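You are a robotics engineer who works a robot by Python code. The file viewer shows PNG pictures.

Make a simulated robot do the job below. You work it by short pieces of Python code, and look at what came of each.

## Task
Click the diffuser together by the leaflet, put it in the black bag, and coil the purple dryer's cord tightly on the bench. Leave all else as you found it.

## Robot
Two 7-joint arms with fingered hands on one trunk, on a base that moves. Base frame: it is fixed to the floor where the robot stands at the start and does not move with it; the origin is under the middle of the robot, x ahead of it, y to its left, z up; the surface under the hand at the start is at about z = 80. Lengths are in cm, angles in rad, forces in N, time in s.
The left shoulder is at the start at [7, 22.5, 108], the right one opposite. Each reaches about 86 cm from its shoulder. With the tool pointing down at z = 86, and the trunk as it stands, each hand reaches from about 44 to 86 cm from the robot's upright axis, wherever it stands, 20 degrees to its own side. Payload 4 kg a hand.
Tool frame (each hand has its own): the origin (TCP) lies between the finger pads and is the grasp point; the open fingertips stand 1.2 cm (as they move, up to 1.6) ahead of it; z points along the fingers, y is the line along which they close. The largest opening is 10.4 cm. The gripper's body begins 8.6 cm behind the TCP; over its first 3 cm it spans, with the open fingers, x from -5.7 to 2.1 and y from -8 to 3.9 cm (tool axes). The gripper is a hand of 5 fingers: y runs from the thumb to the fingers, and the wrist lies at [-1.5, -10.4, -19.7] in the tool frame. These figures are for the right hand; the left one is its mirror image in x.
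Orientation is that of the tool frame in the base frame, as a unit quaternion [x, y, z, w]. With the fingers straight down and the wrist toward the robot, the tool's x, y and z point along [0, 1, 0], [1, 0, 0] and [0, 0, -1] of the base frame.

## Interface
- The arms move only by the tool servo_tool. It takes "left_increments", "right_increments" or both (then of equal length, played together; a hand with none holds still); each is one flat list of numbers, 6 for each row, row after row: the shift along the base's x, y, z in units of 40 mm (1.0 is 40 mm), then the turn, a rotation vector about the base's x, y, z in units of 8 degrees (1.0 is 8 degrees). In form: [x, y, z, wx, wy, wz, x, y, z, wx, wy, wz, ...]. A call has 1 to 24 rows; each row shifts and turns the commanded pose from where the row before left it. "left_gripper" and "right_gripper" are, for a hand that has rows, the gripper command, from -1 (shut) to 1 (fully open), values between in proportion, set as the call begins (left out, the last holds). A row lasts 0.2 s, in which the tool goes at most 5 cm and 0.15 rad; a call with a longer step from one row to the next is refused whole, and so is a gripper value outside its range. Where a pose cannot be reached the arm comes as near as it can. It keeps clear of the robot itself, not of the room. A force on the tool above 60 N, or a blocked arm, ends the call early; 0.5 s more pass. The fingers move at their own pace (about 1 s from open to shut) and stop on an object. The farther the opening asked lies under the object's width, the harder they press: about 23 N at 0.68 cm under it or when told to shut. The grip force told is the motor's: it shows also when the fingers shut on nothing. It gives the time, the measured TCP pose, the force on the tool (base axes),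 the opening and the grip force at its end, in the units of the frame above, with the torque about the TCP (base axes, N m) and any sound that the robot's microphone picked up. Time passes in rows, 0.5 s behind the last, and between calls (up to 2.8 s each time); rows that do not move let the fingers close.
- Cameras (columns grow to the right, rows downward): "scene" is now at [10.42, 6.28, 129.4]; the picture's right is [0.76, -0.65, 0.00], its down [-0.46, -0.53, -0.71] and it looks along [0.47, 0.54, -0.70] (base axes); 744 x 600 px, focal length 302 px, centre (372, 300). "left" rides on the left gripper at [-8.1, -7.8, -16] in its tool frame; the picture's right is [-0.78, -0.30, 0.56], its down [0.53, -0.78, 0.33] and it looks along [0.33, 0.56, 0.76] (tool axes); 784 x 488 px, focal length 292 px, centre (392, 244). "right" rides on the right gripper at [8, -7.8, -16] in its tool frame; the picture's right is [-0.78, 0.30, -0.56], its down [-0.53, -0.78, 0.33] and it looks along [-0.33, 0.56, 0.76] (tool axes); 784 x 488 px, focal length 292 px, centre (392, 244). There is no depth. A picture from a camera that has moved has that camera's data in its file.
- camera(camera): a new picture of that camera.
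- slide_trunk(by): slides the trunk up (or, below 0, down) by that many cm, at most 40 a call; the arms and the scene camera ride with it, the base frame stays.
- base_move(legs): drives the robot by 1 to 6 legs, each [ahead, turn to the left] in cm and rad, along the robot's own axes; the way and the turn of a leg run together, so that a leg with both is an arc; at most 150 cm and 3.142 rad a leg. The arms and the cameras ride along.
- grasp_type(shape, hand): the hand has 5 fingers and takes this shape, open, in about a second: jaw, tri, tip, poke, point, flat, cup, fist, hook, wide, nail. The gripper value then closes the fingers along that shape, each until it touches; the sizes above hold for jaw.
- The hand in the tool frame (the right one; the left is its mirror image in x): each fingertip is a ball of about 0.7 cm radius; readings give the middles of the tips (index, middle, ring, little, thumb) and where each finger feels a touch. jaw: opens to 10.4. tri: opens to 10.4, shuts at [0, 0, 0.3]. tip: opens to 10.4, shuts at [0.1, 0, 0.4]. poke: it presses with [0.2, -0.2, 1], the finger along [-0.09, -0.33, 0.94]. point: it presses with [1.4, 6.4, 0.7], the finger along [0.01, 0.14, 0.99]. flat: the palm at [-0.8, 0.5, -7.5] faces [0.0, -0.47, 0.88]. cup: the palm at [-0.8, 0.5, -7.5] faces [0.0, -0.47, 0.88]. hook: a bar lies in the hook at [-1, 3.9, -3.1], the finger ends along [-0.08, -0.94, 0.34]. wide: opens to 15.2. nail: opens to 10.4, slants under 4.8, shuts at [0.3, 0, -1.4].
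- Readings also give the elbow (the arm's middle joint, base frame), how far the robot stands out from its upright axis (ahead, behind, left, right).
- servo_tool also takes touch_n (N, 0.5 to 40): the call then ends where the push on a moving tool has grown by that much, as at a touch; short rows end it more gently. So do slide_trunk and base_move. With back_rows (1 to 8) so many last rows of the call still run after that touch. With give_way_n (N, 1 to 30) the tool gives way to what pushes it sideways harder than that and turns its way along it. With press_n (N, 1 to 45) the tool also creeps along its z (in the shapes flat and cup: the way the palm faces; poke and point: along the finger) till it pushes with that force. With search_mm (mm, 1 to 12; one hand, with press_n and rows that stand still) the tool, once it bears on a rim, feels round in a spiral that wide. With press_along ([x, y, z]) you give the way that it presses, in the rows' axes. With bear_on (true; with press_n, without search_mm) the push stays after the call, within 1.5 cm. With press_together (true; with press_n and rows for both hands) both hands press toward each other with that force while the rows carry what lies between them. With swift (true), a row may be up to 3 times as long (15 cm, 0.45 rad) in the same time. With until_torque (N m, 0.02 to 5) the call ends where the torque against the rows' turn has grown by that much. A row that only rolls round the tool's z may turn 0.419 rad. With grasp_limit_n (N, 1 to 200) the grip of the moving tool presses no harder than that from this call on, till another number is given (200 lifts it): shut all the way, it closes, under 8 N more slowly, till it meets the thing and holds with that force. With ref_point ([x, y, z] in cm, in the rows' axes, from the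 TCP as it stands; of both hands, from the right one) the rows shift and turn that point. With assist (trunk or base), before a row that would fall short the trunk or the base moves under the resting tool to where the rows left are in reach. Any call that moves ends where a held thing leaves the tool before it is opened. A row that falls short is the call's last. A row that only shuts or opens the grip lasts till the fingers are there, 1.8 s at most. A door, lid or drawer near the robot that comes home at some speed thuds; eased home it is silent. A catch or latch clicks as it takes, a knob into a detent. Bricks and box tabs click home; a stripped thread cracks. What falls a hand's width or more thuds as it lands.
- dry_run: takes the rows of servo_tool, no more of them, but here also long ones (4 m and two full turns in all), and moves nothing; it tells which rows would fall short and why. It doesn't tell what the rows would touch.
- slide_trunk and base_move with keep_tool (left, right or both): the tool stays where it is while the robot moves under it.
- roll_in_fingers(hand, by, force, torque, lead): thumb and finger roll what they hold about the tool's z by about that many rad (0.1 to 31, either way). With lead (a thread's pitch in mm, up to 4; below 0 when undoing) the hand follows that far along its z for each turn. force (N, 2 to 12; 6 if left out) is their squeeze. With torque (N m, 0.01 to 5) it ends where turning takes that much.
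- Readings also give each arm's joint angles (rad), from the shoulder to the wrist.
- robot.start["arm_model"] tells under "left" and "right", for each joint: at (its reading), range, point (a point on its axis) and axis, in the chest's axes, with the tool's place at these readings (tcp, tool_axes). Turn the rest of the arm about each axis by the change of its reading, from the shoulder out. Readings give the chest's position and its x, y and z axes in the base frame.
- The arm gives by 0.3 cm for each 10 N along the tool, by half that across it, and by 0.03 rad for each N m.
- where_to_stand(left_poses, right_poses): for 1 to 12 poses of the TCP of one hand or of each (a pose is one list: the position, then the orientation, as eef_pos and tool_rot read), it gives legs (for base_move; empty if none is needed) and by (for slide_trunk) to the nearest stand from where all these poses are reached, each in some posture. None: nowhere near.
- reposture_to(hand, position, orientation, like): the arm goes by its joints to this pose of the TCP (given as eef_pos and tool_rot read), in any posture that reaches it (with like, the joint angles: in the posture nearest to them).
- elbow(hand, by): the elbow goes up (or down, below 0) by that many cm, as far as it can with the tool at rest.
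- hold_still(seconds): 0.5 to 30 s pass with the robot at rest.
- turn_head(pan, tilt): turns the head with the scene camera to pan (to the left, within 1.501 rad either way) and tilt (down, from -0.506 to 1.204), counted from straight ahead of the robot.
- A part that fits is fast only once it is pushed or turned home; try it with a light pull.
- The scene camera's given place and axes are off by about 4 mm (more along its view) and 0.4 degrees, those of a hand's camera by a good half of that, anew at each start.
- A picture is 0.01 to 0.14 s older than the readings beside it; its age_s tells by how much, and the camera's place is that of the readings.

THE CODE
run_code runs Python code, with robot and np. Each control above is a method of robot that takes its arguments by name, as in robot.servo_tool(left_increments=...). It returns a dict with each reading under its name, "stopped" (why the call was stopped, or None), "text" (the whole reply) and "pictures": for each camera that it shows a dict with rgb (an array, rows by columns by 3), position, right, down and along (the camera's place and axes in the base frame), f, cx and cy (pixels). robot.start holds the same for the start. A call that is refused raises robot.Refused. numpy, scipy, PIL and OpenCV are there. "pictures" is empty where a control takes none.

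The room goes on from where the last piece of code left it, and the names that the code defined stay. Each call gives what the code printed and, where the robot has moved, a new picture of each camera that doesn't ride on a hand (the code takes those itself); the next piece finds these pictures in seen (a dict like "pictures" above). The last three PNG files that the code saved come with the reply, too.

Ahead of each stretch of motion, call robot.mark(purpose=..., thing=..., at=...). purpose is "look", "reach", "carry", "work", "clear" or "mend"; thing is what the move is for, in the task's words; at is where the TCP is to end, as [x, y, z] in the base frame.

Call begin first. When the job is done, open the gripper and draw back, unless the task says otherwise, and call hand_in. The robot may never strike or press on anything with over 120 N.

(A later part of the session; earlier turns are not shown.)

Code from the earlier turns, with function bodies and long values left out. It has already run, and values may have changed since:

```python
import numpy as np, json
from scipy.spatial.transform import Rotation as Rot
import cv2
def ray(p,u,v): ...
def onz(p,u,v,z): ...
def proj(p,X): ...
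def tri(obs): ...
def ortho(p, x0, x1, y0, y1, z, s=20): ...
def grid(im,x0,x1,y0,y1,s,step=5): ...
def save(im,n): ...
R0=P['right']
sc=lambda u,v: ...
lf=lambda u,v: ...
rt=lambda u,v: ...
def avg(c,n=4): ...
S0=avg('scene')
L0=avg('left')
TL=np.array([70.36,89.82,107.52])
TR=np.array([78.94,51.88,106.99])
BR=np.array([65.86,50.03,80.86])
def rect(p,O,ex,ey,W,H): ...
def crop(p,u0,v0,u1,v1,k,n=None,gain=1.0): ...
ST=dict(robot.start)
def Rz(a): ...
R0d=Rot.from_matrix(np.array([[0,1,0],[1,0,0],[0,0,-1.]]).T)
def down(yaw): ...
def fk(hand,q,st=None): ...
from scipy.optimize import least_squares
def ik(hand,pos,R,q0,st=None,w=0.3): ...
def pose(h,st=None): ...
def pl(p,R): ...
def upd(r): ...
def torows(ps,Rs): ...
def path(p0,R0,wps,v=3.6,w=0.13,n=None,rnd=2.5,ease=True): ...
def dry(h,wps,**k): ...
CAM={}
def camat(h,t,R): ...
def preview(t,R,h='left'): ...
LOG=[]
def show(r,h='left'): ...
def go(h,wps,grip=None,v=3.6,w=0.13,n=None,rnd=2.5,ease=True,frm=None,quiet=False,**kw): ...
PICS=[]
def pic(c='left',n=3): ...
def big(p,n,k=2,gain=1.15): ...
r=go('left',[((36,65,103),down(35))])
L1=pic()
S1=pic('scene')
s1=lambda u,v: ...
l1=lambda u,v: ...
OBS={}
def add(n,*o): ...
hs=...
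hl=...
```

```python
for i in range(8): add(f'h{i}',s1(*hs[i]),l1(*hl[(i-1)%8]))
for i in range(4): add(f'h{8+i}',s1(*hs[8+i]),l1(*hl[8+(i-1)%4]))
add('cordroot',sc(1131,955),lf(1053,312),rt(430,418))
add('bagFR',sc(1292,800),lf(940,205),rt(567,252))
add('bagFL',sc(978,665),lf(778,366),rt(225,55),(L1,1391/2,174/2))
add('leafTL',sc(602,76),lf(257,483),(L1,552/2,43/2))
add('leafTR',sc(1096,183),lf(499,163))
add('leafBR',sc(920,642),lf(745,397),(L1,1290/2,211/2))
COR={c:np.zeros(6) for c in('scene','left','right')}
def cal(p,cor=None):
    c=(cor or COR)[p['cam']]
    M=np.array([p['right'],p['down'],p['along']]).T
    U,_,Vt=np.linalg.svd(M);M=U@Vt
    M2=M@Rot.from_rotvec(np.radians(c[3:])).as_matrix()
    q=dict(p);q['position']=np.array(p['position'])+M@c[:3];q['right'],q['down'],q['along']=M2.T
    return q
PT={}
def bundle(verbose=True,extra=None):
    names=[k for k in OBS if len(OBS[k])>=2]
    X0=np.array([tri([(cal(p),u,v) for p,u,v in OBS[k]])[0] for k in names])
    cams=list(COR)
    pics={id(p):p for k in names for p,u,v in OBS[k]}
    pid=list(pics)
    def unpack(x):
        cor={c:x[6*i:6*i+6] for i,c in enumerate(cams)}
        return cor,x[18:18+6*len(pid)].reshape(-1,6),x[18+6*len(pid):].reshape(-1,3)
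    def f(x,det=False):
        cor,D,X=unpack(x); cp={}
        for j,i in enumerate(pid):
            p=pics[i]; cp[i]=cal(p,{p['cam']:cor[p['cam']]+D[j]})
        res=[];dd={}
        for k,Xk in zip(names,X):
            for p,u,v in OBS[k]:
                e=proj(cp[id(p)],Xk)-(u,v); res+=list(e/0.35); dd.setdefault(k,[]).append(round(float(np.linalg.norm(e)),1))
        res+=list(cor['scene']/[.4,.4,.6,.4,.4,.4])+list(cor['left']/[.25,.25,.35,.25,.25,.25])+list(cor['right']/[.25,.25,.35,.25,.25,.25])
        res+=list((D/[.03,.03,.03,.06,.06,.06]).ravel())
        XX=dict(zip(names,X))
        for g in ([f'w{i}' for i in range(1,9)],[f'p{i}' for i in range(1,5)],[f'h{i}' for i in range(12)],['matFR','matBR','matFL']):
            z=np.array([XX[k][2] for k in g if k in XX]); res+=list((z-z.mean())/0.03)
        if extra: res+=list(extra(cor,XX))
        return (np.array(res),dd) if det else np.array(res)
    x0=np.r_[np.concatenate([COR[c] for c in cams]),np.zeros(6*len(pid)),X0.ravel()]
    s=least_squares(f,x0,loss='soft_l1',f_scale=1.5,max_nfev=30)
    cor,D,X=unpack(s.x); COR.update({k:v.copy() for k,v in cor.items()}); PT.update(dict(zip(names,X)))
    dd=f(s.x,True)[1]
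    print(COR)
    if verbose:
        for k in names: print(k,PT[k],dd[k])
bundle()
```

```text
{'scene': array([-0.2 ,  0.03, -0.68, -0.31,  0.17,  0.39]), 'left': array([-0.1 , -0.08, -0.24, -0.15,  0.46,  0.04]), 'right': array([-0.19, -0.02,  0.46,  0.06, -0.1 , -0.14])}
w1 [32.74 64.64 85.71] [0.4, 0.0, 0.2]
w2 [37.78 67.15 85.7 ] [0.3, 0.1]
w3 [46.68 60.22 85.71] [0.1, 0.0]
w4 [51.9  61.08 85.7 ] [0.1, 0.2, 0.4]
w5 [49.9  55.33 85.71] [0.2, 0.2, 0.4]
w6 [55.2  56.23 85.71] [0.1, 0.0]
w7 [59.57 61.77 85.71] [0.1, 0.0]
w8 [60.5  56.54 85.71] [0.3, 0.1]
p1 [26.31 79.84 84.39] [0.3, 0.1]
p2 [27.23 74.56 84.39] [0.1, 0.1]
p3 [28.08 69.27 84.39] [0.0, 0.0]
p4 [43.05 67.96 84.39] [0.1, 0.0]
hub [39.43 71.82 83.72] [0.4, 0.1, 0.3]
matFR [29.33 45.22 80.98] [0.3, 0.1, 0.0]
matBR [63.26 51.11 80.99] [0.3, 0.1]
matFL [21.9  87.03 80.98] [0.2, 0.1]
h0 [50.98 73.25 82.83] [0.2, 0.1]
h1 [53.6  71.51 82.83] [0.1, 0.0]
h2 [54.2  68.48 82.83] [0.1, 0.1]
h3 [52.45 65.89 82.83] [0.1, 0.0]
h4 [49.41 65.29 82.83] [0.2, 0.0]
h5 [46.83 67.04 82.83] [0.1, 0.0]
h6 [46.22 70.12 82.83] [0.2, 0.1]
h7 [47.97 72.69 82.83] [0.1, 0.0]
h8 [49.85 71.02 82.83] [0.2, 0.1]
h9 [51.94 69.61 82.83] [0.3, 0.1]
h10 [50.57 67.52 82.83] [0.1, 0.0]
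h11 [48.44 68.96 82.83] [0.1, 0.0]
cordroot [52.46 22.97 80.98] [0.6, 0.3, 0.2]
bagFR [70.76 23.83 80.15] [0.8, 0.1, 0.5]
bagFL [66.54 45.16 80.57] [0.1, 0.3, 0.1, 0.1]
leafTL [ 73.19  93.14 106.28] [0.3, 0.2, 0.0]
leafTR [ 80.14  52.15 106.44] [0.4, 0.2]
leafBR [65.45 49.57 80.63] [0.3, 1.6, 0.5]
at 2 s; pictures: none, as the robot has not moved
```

```python
def fitcirc(pts,c0,r0,z=None,r=None):
    # pts: list of (pic,u,v) on a horizontal circle
    cp=[(cal(p),u,v) for p,u,v in pts]
    def f(x):
        zz=x[2] if z is None else z; rr=x[3] if r is None else r
        return [np.linalg.norm(onz(p,u,v,zz)[:2]-x[:2])-rr for p,u,v in cp]+[1e-4*(x[2]-c0[2]),1e-4*(x[3]-r0)]
    s=least_squares(f,np.r_[c0,r0]); x=s.x
    if z is not None:x[2]=z
    if r is not None:x[3]=r
    return x,np.round(s.fun[:-2],2)
bowl_o=[l1(765,900),l1(800,790),l1(900,712),l1(1030,687),l1(1200,735),l1(1350,860),l1(1414,1030),l1(1350,1180),l1(1150,1253),l1(950,1185),l1(820,1050),s1(638,497),s1(987,478),s1(830,379),s1(700,412)]
print('bowl outer',*fitcirc(bowl_o,(35,54,90),6))
bowl_i=[l1(785,900),l1(1030,706),l1(1383,1010),l1(1140,1226),l1(905,730),l1(1330,865),l1(960,1165),s1(657,497),s1(968,478),s1(830,391),s1(800,580)]
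print('bowl inner',*fitcirc(bowl_i,(35,54,90),5.5))
seat=[l1(942,940),l1(1040,860),l1(1170,975),l1(1075,1057),s1(830,526),s1(765,568),s1(896,557)]
print('seat',*fitcirc(seat,(35,54,86),2))
print('seat inner',*fitcirc([l1(973,950),l1(1040,889),l1(1135,968),l1(1068,1032)],(35,54,85),1.5,z=85.4))
ring_i=[l1(103,735),l1(215,608),l1(297,720),l1(270,805),l1(190,858),s1(394,280),s1(631,240),s1(540,196),s1(480,320)]
print('ring inner',*fitcirc(ring_i,(37,81,83),5))
plate=[l1(408,465),l1(580,304),l1(710,420),l1(535,588),l1(470,345),s1(793,285),s1(1058,268),s1(935,207)]
print('plate',*fitcirc(plate,(50,69,82.8),5.5,z=82.83))
hub=[l1(372,735),l1(425,677),l1(476,730),l1(425,788),s1(607,338),s1(711,330),s1(662,307)]
print('hub',*fitcirc(hub,(39,72,83.7),2,z=83.72))
gr=[s1(659,130),s1(749,126),s1(703,153),s1(715,106)]
print('grille',*fitcirc(gr,(53,87,81.3),2,z=81.3))
print('stem top',onz(cal(S1),*s1(698,92)[1:],83.3),onz(cal(S1),*s1(703,125)[1:],81.3))
print('wall',onz(cal(L1),*l1(20,1192)[1:],80.3),onz(cal(L1),*l1(122,262)[1:],80.3),onz(cal(L1),*l1(80,640)[1:],80.3))
print('leaf BL',onz(cal(L1),*l1(172,325)[1:],80.6))
for yaw in (30,40,50,60,70):
    print(yaw,dry('left',[((52,86,92),down(yaw)),((52,86,82.5),down(yaw))]))
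```

```text
bowl outer [35.71 54.36 88.62  5.42] [ 0.06  0.1   0.04  0.03 -0.11 -0.09  0.04  0.07  0.09 -0.12 -0.27  0.1   0.03 -0.07  0.09]
bowl inner [35.72 54.36 88.5   4.97] [ 0.1   0.06  0.1   0.12  0.09  0.06 -0.1  -0.01 -0.16 -0.16 -0.1 ]
seat [35.7  54.36 84.9   2.16] [ 0.03 -0.03  0.    0.01  0.01 -0.03  0.02]
seat inner [35.59 54.35 85.4   1.53] [-0.    0.   -0.01  0.  ]
ring inner [38.56 82.28 82.48  4.8 ] [-0.12  0.21 -0.06 -0.    0.09  0.07 -0.07 -0.06 -0.07]
plate [50.15 69.24 82.83  5.41] [ 0.01  0.01  0.08 -0.02  0.09 -0.02 -0.1  -0.05]
hub [39.33 71.71 83.72  1.89] [ 0.1   0.02 -0.07 -0.05  0.05  0.11 -0.16]
grille [51.02 88.15 81.3   2.12] [-0.06 -0.07  0.06  0.07]
stem top [50.92 87.88 83.3 ] [51.2  88.53 81.3 ]
wall [20.06 87.68 80.3 ] [62.66 95.17 80.3 ] [42.26 91.62 80.3 ]
leaf BL [58.25 90.31 80.6 ]
30 left hand would fall short: row 15, 16, 17, 18 (row 15: the arm is stretched; short by 1.6 cm and 0.0 rad; no clear posture reaches the last pose from here; with assist the robot looks for a place from which the rows are in reach)
left fingertips at the last pose, as now bent (base frame): [[57.4, 88.5, 82.4], [56.6, 90.0, 82.3], [55.8, 91.5, 82.7], [54.8, 92.6, 84.7], [47.0, 83.1, 82.5]]
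40 left hand would fall short: row 15, 16, 17, 18 (row 15: the arm is stretched; short by 0.8 cm and 0.0 rad; no clear posture reaches the last pose from here; it does with the base 30.0 cm ahead and 0.0 to the left; with assist the robot looks for a place from which the rows are in reach)
left fingertips at the last pose, as now bent (base frame): [[56.9, 89.4, 82.4], [55.8, 90.7, 82.3], [54.8, 92.1, 82.8], [53.6, 93.0, 84.7], [47.5, 82.3, 82.5]]
50 left hand would fall short: row 16, 17, 18 (row 16: the arm is stretched; short by 1.7 cm and 0.017 rad; no clear posture reaches the last pose from here; it does with the base 20.0 cm ahead and 0.0 to the left; with assist the robot looks for a place from which the rows are in reach)
left fingertips at the last pose, as now bent (base frame): [[56.2, 90.1, 82.4], [55.0, 91.3, 82.3], [53.7, 92.5, 82.8], [52.4, 93.2, 84.7], [48.3, 81.5, 82.5]]
60 left hand would fall short: row 16, 17, 18 (row 16: the arm is stretched; short by 1.3 cm and 0.017 rad; no clear posture reaches the last pose from here; it does with the base 20.0 cm ahead and 0.0 to the left; with assist the robot looks for a place from which the rows are in reach)
left fingertips at the last pose, as now bent (base frame): [[55.5, 90.8, 82.4], [54.0, 91.7, 82.3], [52.6, 92.7, 82.8], [51.2, 93.1, 84.7], [49.1, 81.0, 82.5]]
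70 left hand would fall short: row 16, 17, 18 (row 16: the arm is stretched; short by 1.3 cm and 0.035 rad; no clear posture reaches the last pose from here; it does with the base 20.0 cm ahead and 0.0 to the left; with assist the robot looks for a place from which the rows are in reach)
left fingertips at the last pose, as now bent (base frame): [[54.6, 91.3, 82.4], [53.0, 92.0, 82.3], [51.5, 92.7, 82.7], [49.9, 92.9, 84.7], [50.1, 80.5, 82.5]]
at 2 s; pictures: scene
```

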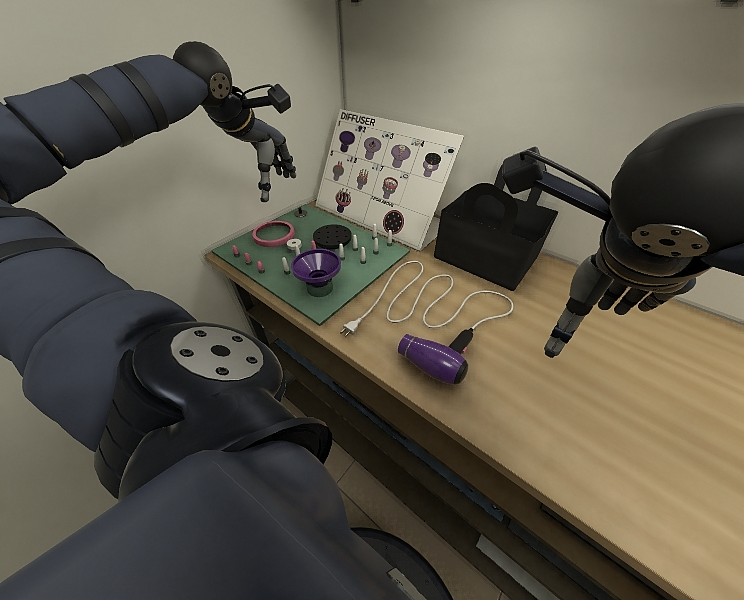

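```python
robot.mark(purpose='reach',thing='diffuser grille (step 2)',at=[51,88,83])
r=upd(robot.grasp_type(shape='tip',hand='left'));show(r);print(r['left_fingertips'])
L2=pic();big(L2,'a.png')
S2=pic('scene');crop(S2,180,30,340,230,6,'b.png',1.4)
```

```text
t=3.4 stop=None pos=[35.93, 64.95, 102.8] F=[-0.7, 0.0, -0.3] M=[0.0, -0.01, -0.03] w=10.31 gf=0.0 rpy [-0.05 -0.15 34.82]
[[-0.07, 5.76, 0.29], [0.94, -0.24, -4.31], [2.44, -0.85, -4.98], [3.55, -0.9, -5.48], [0.01, -5.88, 0.2]]
at 3 s; pictures: scene, a.png, b.png
```

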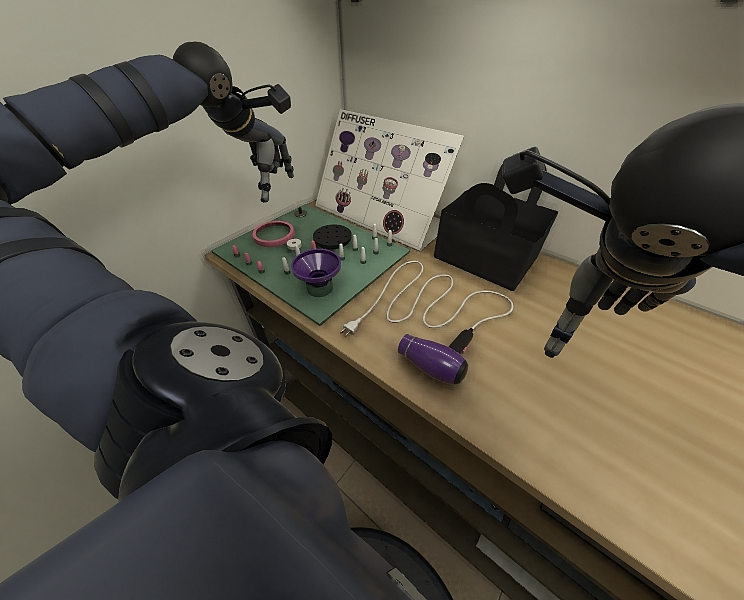

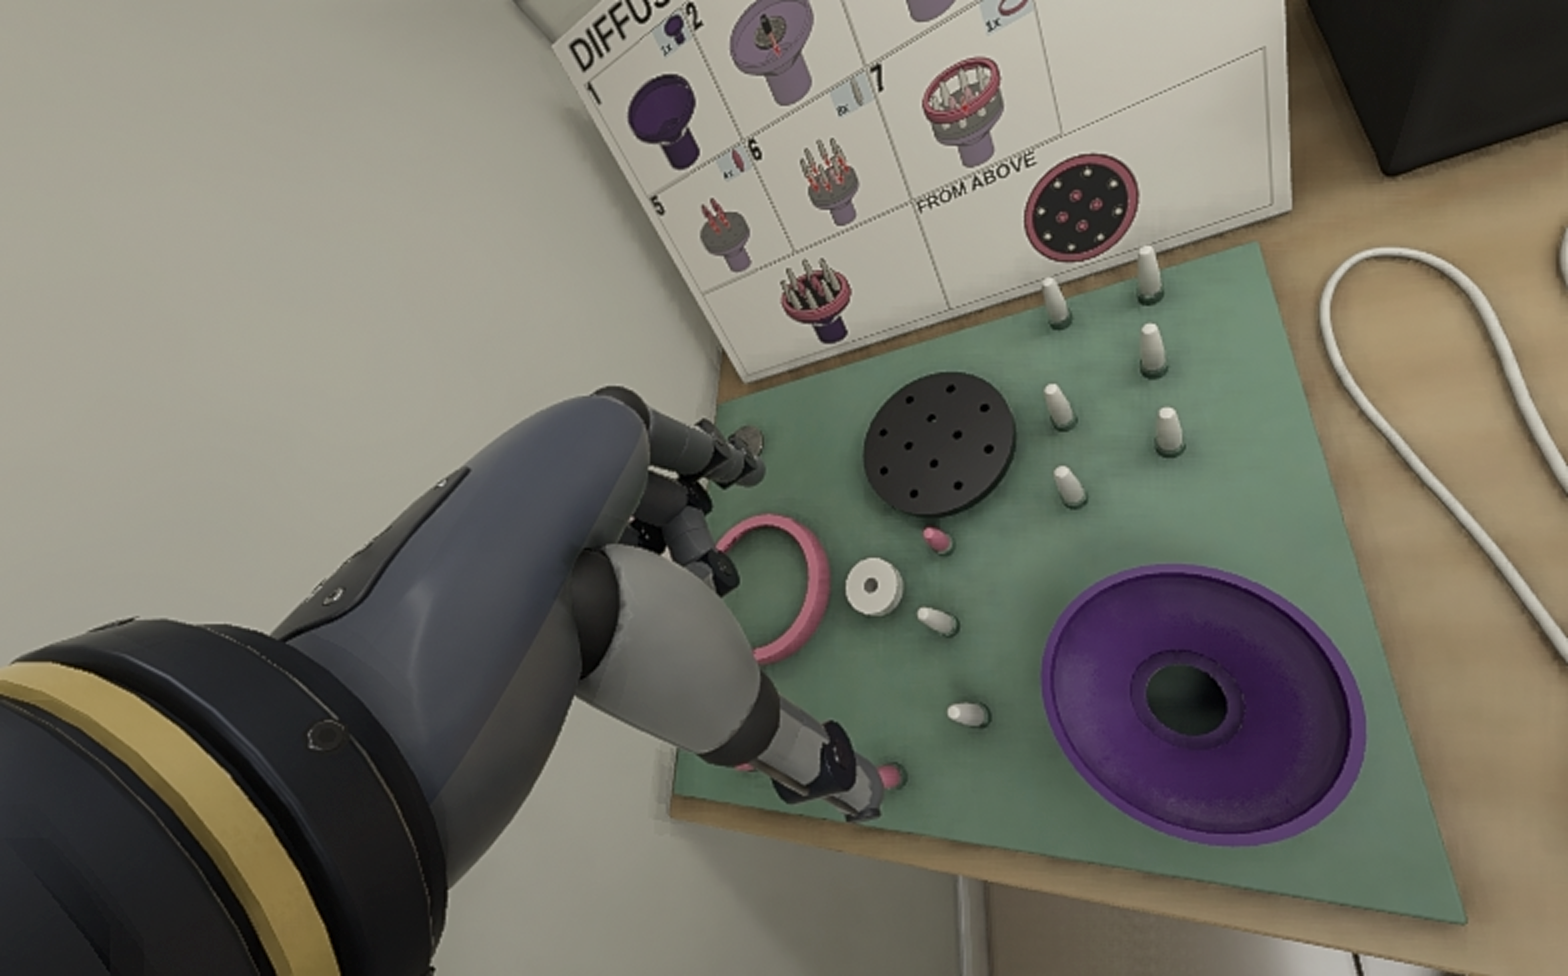

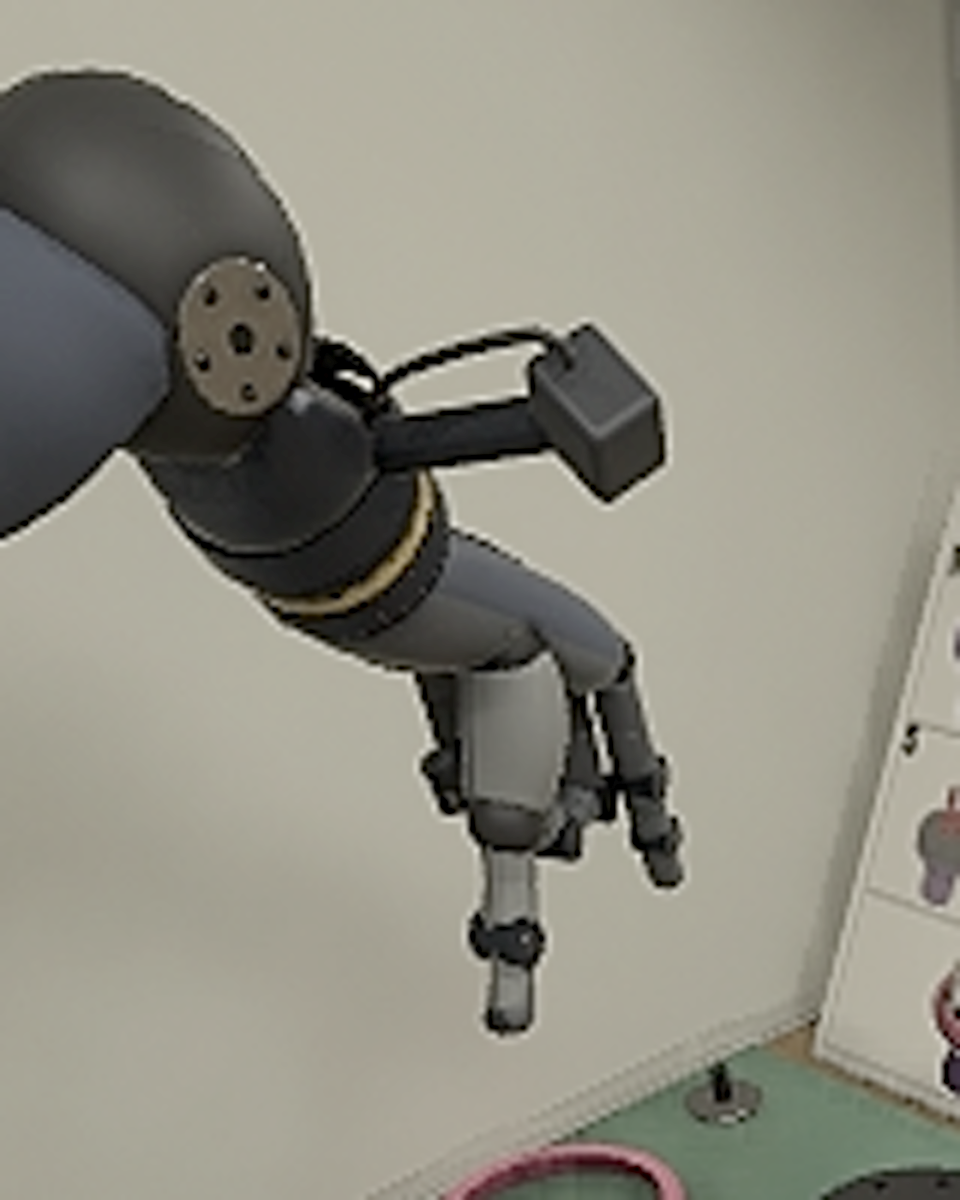

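```python
for z in (0,10,20,30):
    print(z,'L',[onz(L0,u/2,v/2,z)[:2].round(1).tolist() for u,v in [(1568,583),(1420,612),(1340,690),(1318,770),(1345,880),(1400,970)]])
    print(z,'R',[onz(R0,u/2,v/2,z)[:2].round(1).tolist() for u,v in [(80,975),(200,880),(370,838),(480,890),(530,970)]])
crop(S1,220,260,600,600,4,'a.png',1.8)
crop(L1,400,400,784,488,4,'b.png',1.5)
crop(L0,350,300,784,488,3.5,'c.png',1.8)
```

```text
0 L [[25.9, -16.9], [29.2, -2.2], [23.9, 12.5], [15.7, 21.5], [3.3, 27.3], [-6.5, 28.2]]
0 R [[4.1, 26.7], [15.2, 22.3], [24.9, 6.7], [23.0, -11.9], [15.4, -25.0]]
10 L [[25.7, -13.0], [28.8, 0.6], [23.8, 14.0], [16.4, 22.3], [5.0, 27.6], [-4.0, 28.5]]
10 R [[6.7, 25.8], [16.9, 21.7], [25.8, 7.4], [24.1, -9.6], [17.1, -21.6]]
20 L [[25.5, -9.0], [28.3, 3.3], [23.8, 15.6], [17.0, 23.2], [6.6, 28.0], [-1.6, 28.8]]
20 R [[9.4, 24.9], [18.6, 21.2], [26.7, 8.2], [25.1, -7.3], [18.8, -18.2]]
30 L [[25.3, -5.0], [27.8, 6.1], [23.8, 17.1], [17.6, 24.0], [8.3, 28.3], [0.9, 29.0]]
30 R [[12.0, 24.0], [20.3, 20.6], [27.6, 9.0], [26.2, -4.9], [20.5, -14.7]]
at 3 s; pictures: a.png, b.png, c.png
```

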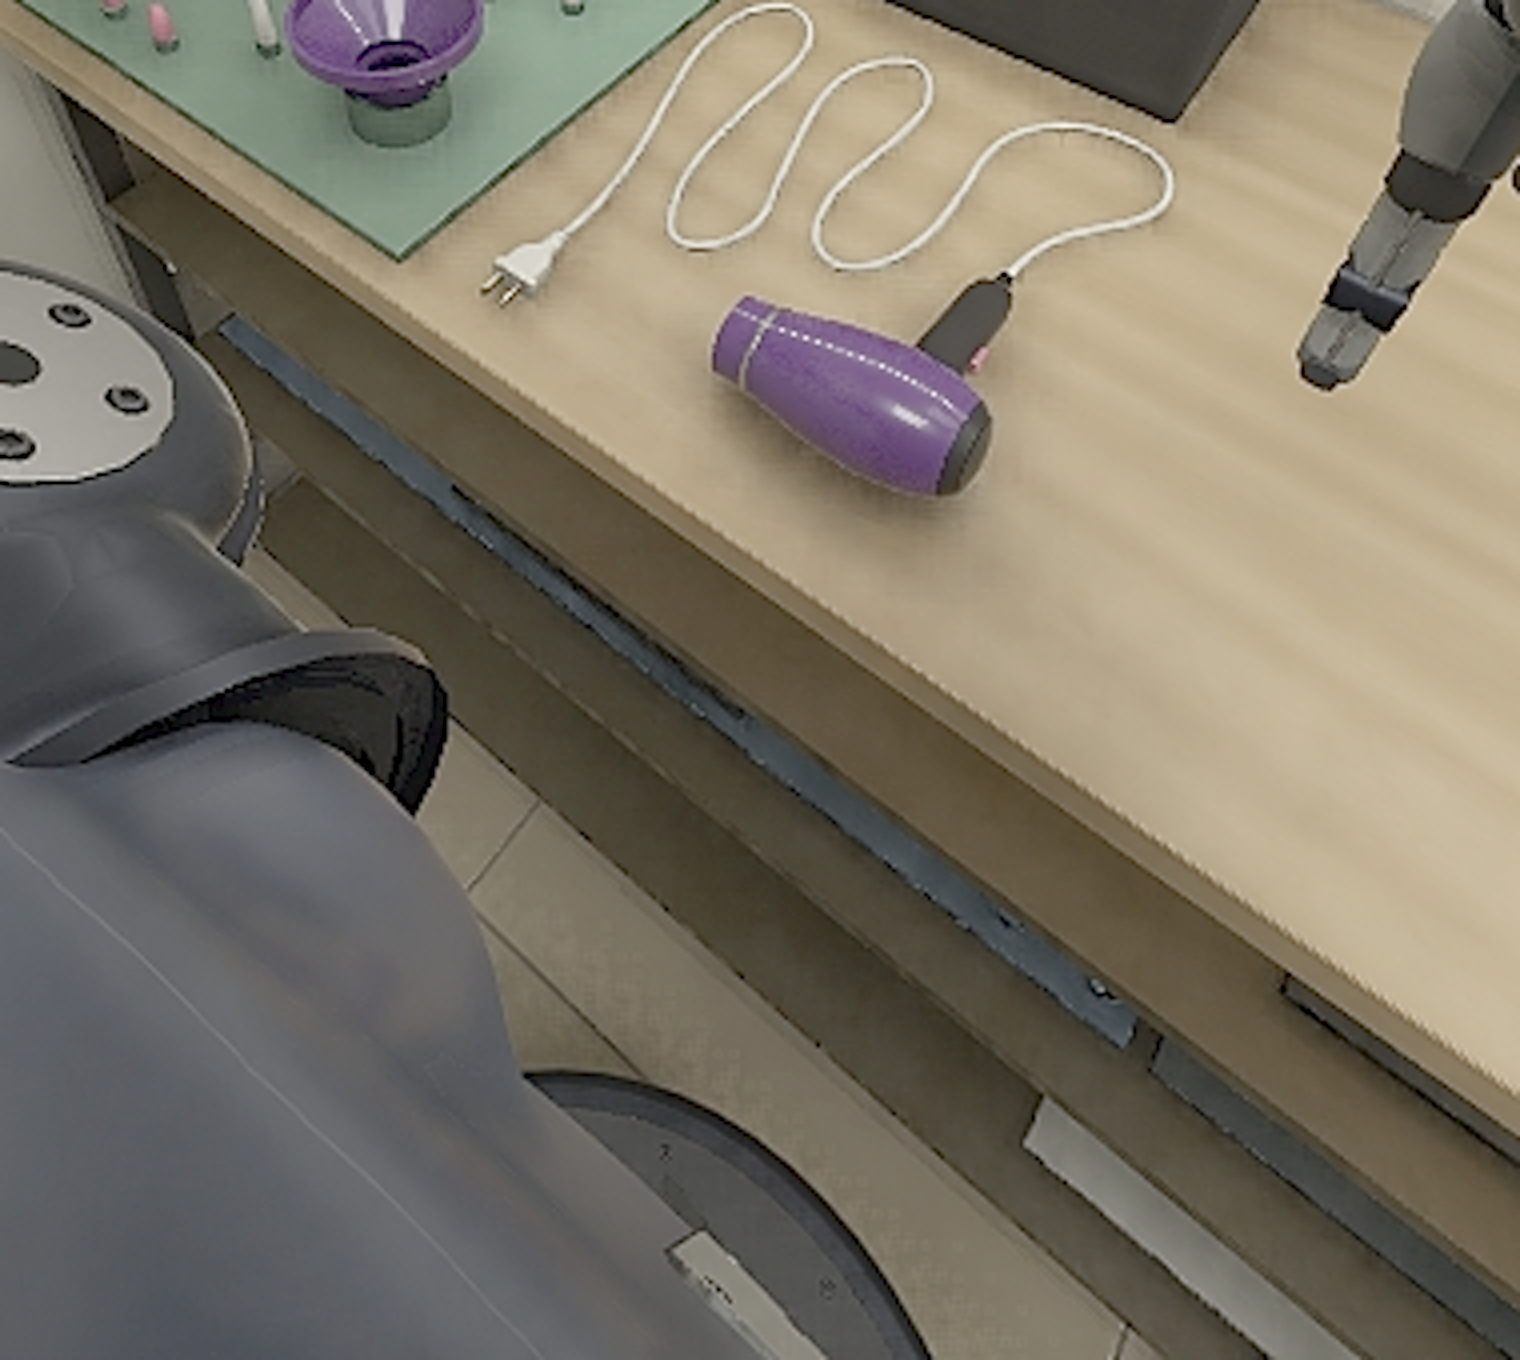

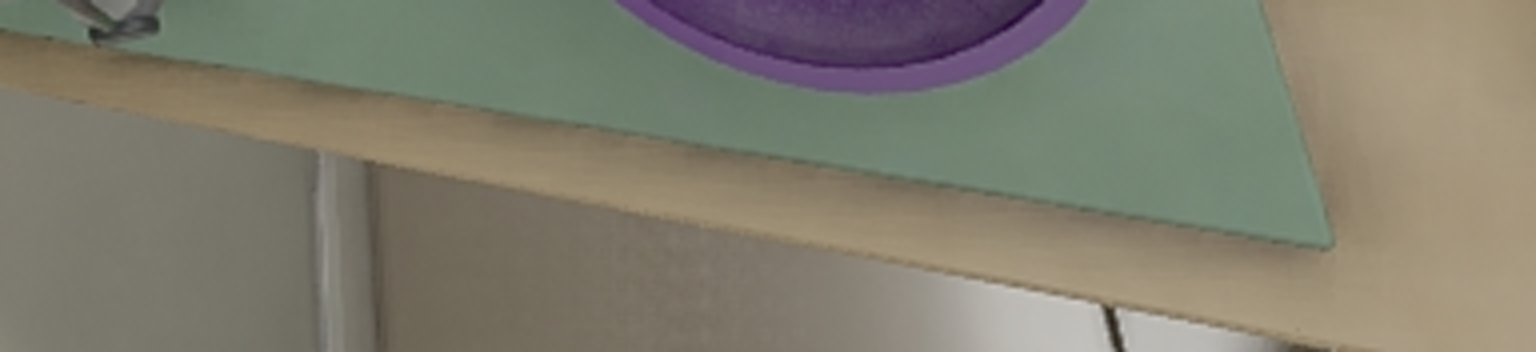

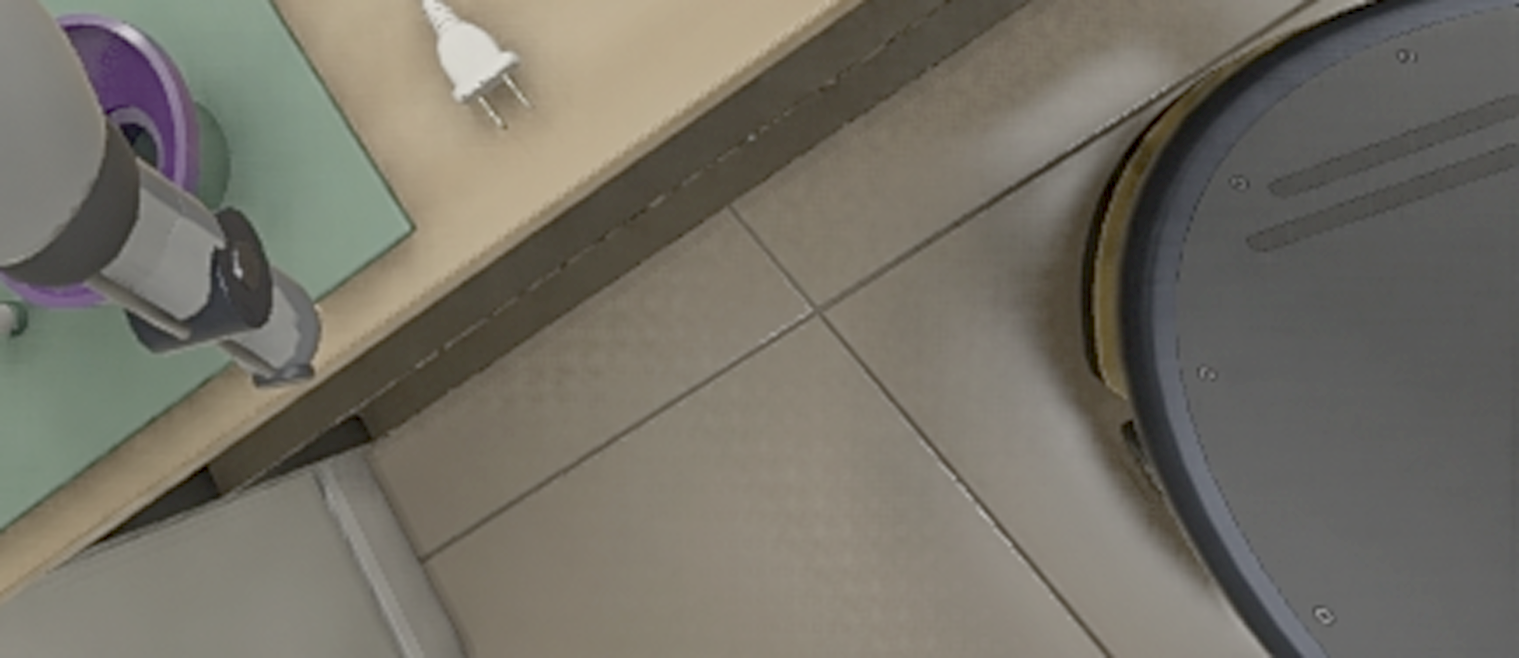

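```python
ea=np.array([np.cos(np.radians(10)),np.sin(np.radians(10)),0]);eb=np.array([-ea[1],ea[0],0]);ez=np.array([0,0,1.])
def line_az(obs):
    A=[];b=[]
    for p,u,v in obs:
        o,d=ray(cal(p),u,v); n=np.array([-d[2],d@ea]);n/=np.linalg.norm(n);A.append(n);b.append(n@[o@ea,o[2]])
    return np.linalg.lstsq(np.array(A),np.array(b),rcond=None)[0]
c0=lambda u,v:(L0,350+u/3.5,300+v/3.5); c1=lambda u,v:(S1,220+u/4,260+v/4)
print('low shelf',line_az([c0(372,440),c0(1025,0),c1(260,545),c1(1130,1322)]))
print('mid shelf',line_az([c0(232,492),c0(950,0),c1(305,480),c1(1040,1095)]))
print('top',line_az([c0(0,600),c0(860,0),c1(0,25),c1(1519,1092),rt(0,765),rt(1120,915)]))
```

```text
low shelf [37.7   3.43]
mid shelf [37.86 33.53]
top [34.97 79.27]
at 3 s; pictures: none, as the robot has not moved
```

```python
robot.mark(purpose='reach',thing='diffuser grille (step 2)',at=[42.4,65,102.8])
r=upd(robot.base_move(legs=[[6.5,0]]));show(r);print(r['robot x, y, heading'],r['chest position'],r['chest axes'])
def lean(yaw,th,tx=0): return down(yaw)*Rot.from_euler('y',th,degrees=True)*Rot.from_euler('x',tx,degrees=True)
RG=lean(20,20)
print('wrist offset',RG.apply([1.5,-10.4,-19.7]),'cam',RG.apply(CAM['left']['pos']))
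print(dry('left',[((50.6,86.5,90),RG),((51.1,88.2,83),RG)]))
L3=pic();big(L3,'a.png');S3=pic('scene')
```

```text
t=5.0 stop=None pos=[42.31, 65.03, 102.93] F=[0.4, 0.9, -0.2] M=[-0.01, -0.05, 0.0] w=10.4 gf=0.1 rpy [-0.2  -0.11 34.82]
[6.44, 0.47, 0.001] [6.39, 0.13, 108.0] [[1.0, 0.0002, 0.0011], [-0.0002, 1.0, -0.0001], [-0.0011, 0.0001, 1.0]]
wrist offset [-7.95 -8.56 19.02] cam [ -2.85 -15.    12.25]
left hand would fall short: row 24 (row 24: joint 4 at its end (1 is at the shoulder); short by 0.5 cm and 0.0 rad; no clear posture reaches the last pose from here; it does with the base 20.0 cm ahead and 0.0 to the left; it does with the tool turned by [0.471, -0.209, -0.122] rad about the base axes; with assist the robot looks for a place from which the rows are in reach)
left fingertips at the last pose, as now bent (base frame): [[56.5, 90.1, 82.8], [51.1, 87.3, 87.7], [50.3, 88.3, 89.0], [49.9, 89.1, 90.0], [45.4, 86.1, 82.8]]
at 5 s; pictures: scene, a.png
```

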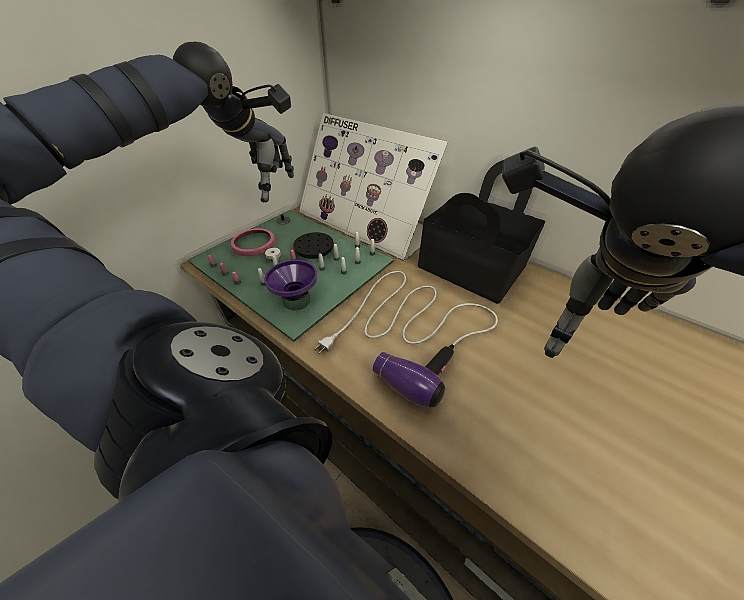

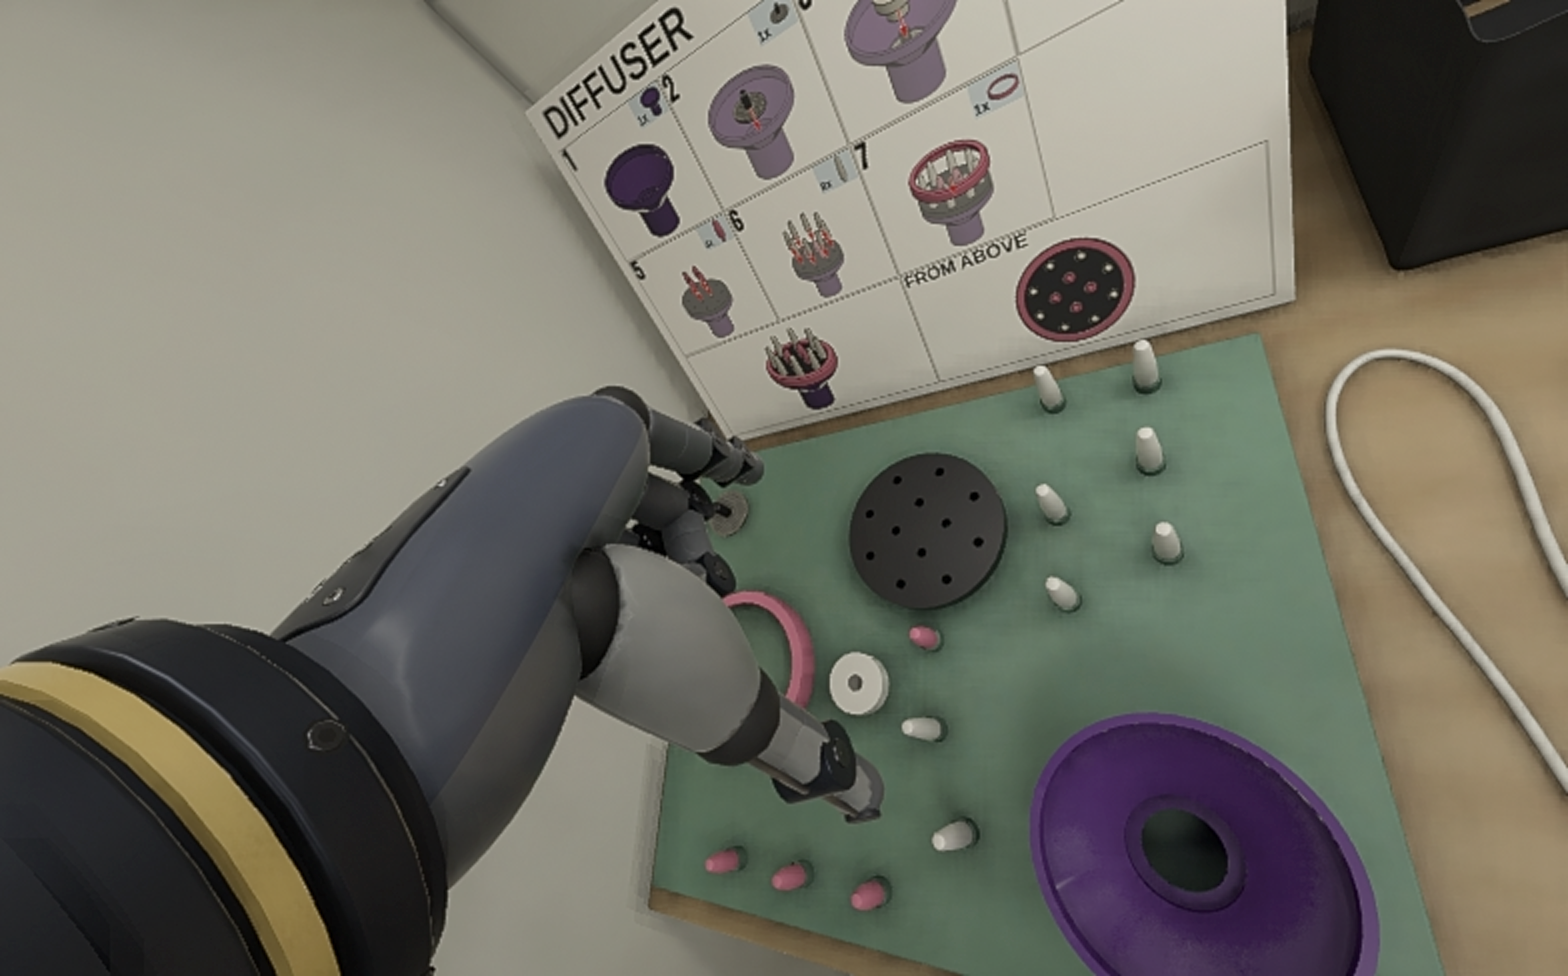

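```python
def blob(p,u,v,rad,dark=True):
    g=p['rgb'].astype(float).mean(2)
    for it in range(3):
        u0,v0=int(round(u-.5)),int(round(v-.5));R=int(np.ceil(rad))+1
        w=g[v0-R:v0+R+1,u0-R:u0+R+1]
        if w.shape!=(2*R+1,2*R+1): return None
        yy,xx=np.mgrid[v0-R:v0+R+1,u0-R:u0+R+1]+.5
        d=np.hypot(xx-u,yy-v); bg=np.median(w[(d>rad*.75)&(d<=rad+.7)])
        a=(bg-w) if dark else (w-bg); a=a*(d<=rad)
        if a.max()<4: return None
        a=np.clip(a-0.25*a.max(),0,0.55*a.max())
        u,v=(a*xx).sum()/a.sum(),(a*yy).sum()/a.sum()
    return u,v
def addholes(p,names,pre='',rcm=0.6,maxd=0.5):
    q=cal(p);out=[]
    for k in names:
        uv=proj(q,PT[k]);s=q['f']/((PT[k]-q['position'])@q['along'])
        b=blob(p,*uv,max(2.5,rcm*s))
        if b is not None and np.hypot(*(np.array(b)-uv))<max(1.5,maxd*s):
            OBS[k]=[o for o in OBS.get(k,[]) if o[0] is not p]+[(p,*b)];out.append((k,(np.array(b)-uv).round(1).tolist()))
    print(out)
HN=[f'h{i}' for i in range(12)]
for p in (L1,L3,S1,S3): addholes(p,HN if p['cam']=='left' else [h for h in HN if h!='h5'])
def overlay(p,pts=(),circs=(),box=None,k=4,n=None,gain=1.3,raw=False):
    q=p if raw else cal(p)
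    u0,v0,u1,v1=box or (0,0,p['rgb'].shape[1],p['rgb'].shape[0])
    u0=max(0,int(u0));v0=max(0,int(v0))
    im=crop(p,u0,v0,u1,v1,k,None,gain).copy()
    f=lambda X:((proj(q,X)-(u0,v0))*k-.5)
    for X in pts:
        a=f(X); cv2.drawMarker(im,(int(round(a[0])),int(round(a[1]))),(255,0,0),cv2.MARKER_CROSS,9,1)
    for c in circs:
        t=np.linspace(0,2*np.pi,max(16,int(c[3]*14)),endpoint=False)
        for a in f(np.array(c[:3])+c[3]*np.stack([np.cos(t),np.sin(t),0*t],1)):
            cv2.circle(im,(int(round(a[0])),int(round(a[1]))),1,(0,255,255),-1)
    if n: save(im,n)
    return im
overlay(L3,list(PT.values()),[(51.1,88.2,81.3,2.1)],(310,150,660,480),4,'a.png')
overlay(S3,list(PT.values()),[(51.1,88.2,81.3,2.1)],(170,200,400,345),6.5,'b.png')
RG=lean(20,30)
print(dry('left',[((50.6,86.5,90),RG),((51.1,88.4,82.3),RG)]))
```

```text
[('h0', [-0.1, -0.2]), ('h1', [-0.2, 0.2]), ('h2', [0.0, 0.0]), ('h3', [-0.2, 0.1]), ('h4', [-0.2, 0.1]), ('h5', [-0.1, 0.2]), ('h6', [-0.0, 0.2]), ('h7', [-0.1, 0.1]), ('h8', [-0.3, 0.1]), ('h9', [-0.2, -0.1]), ('h10', [-0.2, 0.2]), ('h11', [-0.0, 0.1])]
[('h0', [-0.9, -1.8]), ('h1', [-1.0, -1.6]), ('h2', [-0.9, -1.6]), ('h3', [-1.2, -1.8]), ('h4', [-1.2, -1.8]), ('h5', [-1.1, -1.9]), ('h6', [-0.9, -1.8]), ('h7', [-0.9, -1.6]), ('h8', [-1.1, -1.9]), ('h9', [-1.0, -1.8]), ('h10', [-1.3, -1.8]), ('h11', [-0.9, -1.9])]
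[('h0', [0.5, -0.8]), ('h1', [-0.3, -0.4]), ('h2', [-0.4, 0.0]), ('h3', [-0.1, 0.1]), ('h4', [0.3, 0.7]), ('h6', [-0.1, 0.2]), ('h7', [-0.2, 0.2]), ('h8', [0.1, 0.2]), ('h9', [0.2, -0.2]), ('h10', [-0.2, 0.0]), ('h11', [-0.2, 0.3])]
[('h0', [0.2, -0.8]), ('h1', [-0.2, 0.0]), ('h2', [0.0, -0.0]), ('h3', [0.3, 0.2]), ('h4', [-0.1, 0.2]), ('h6', [-0.1, 0.2]), ('h7', [0.0, -0.0]), ('h8', [0.1, -0.2]), ('h9', [0.0, 0.1]), ('h10', [-0.3, 0.2]), ('h11', [0.2, -0.0])]
every row is in reach
left fingertips at the last pose, as now bent (base frame): [[56.5, 90.3, 82.2], [51.4, 86.6, 86.9], [50.7, 87.4, 88.4], [50.3, 88.1, 89.5], [45.5, 86.3, 82.2]]
at 5 s; pictures: scene, a.png, b.png
```

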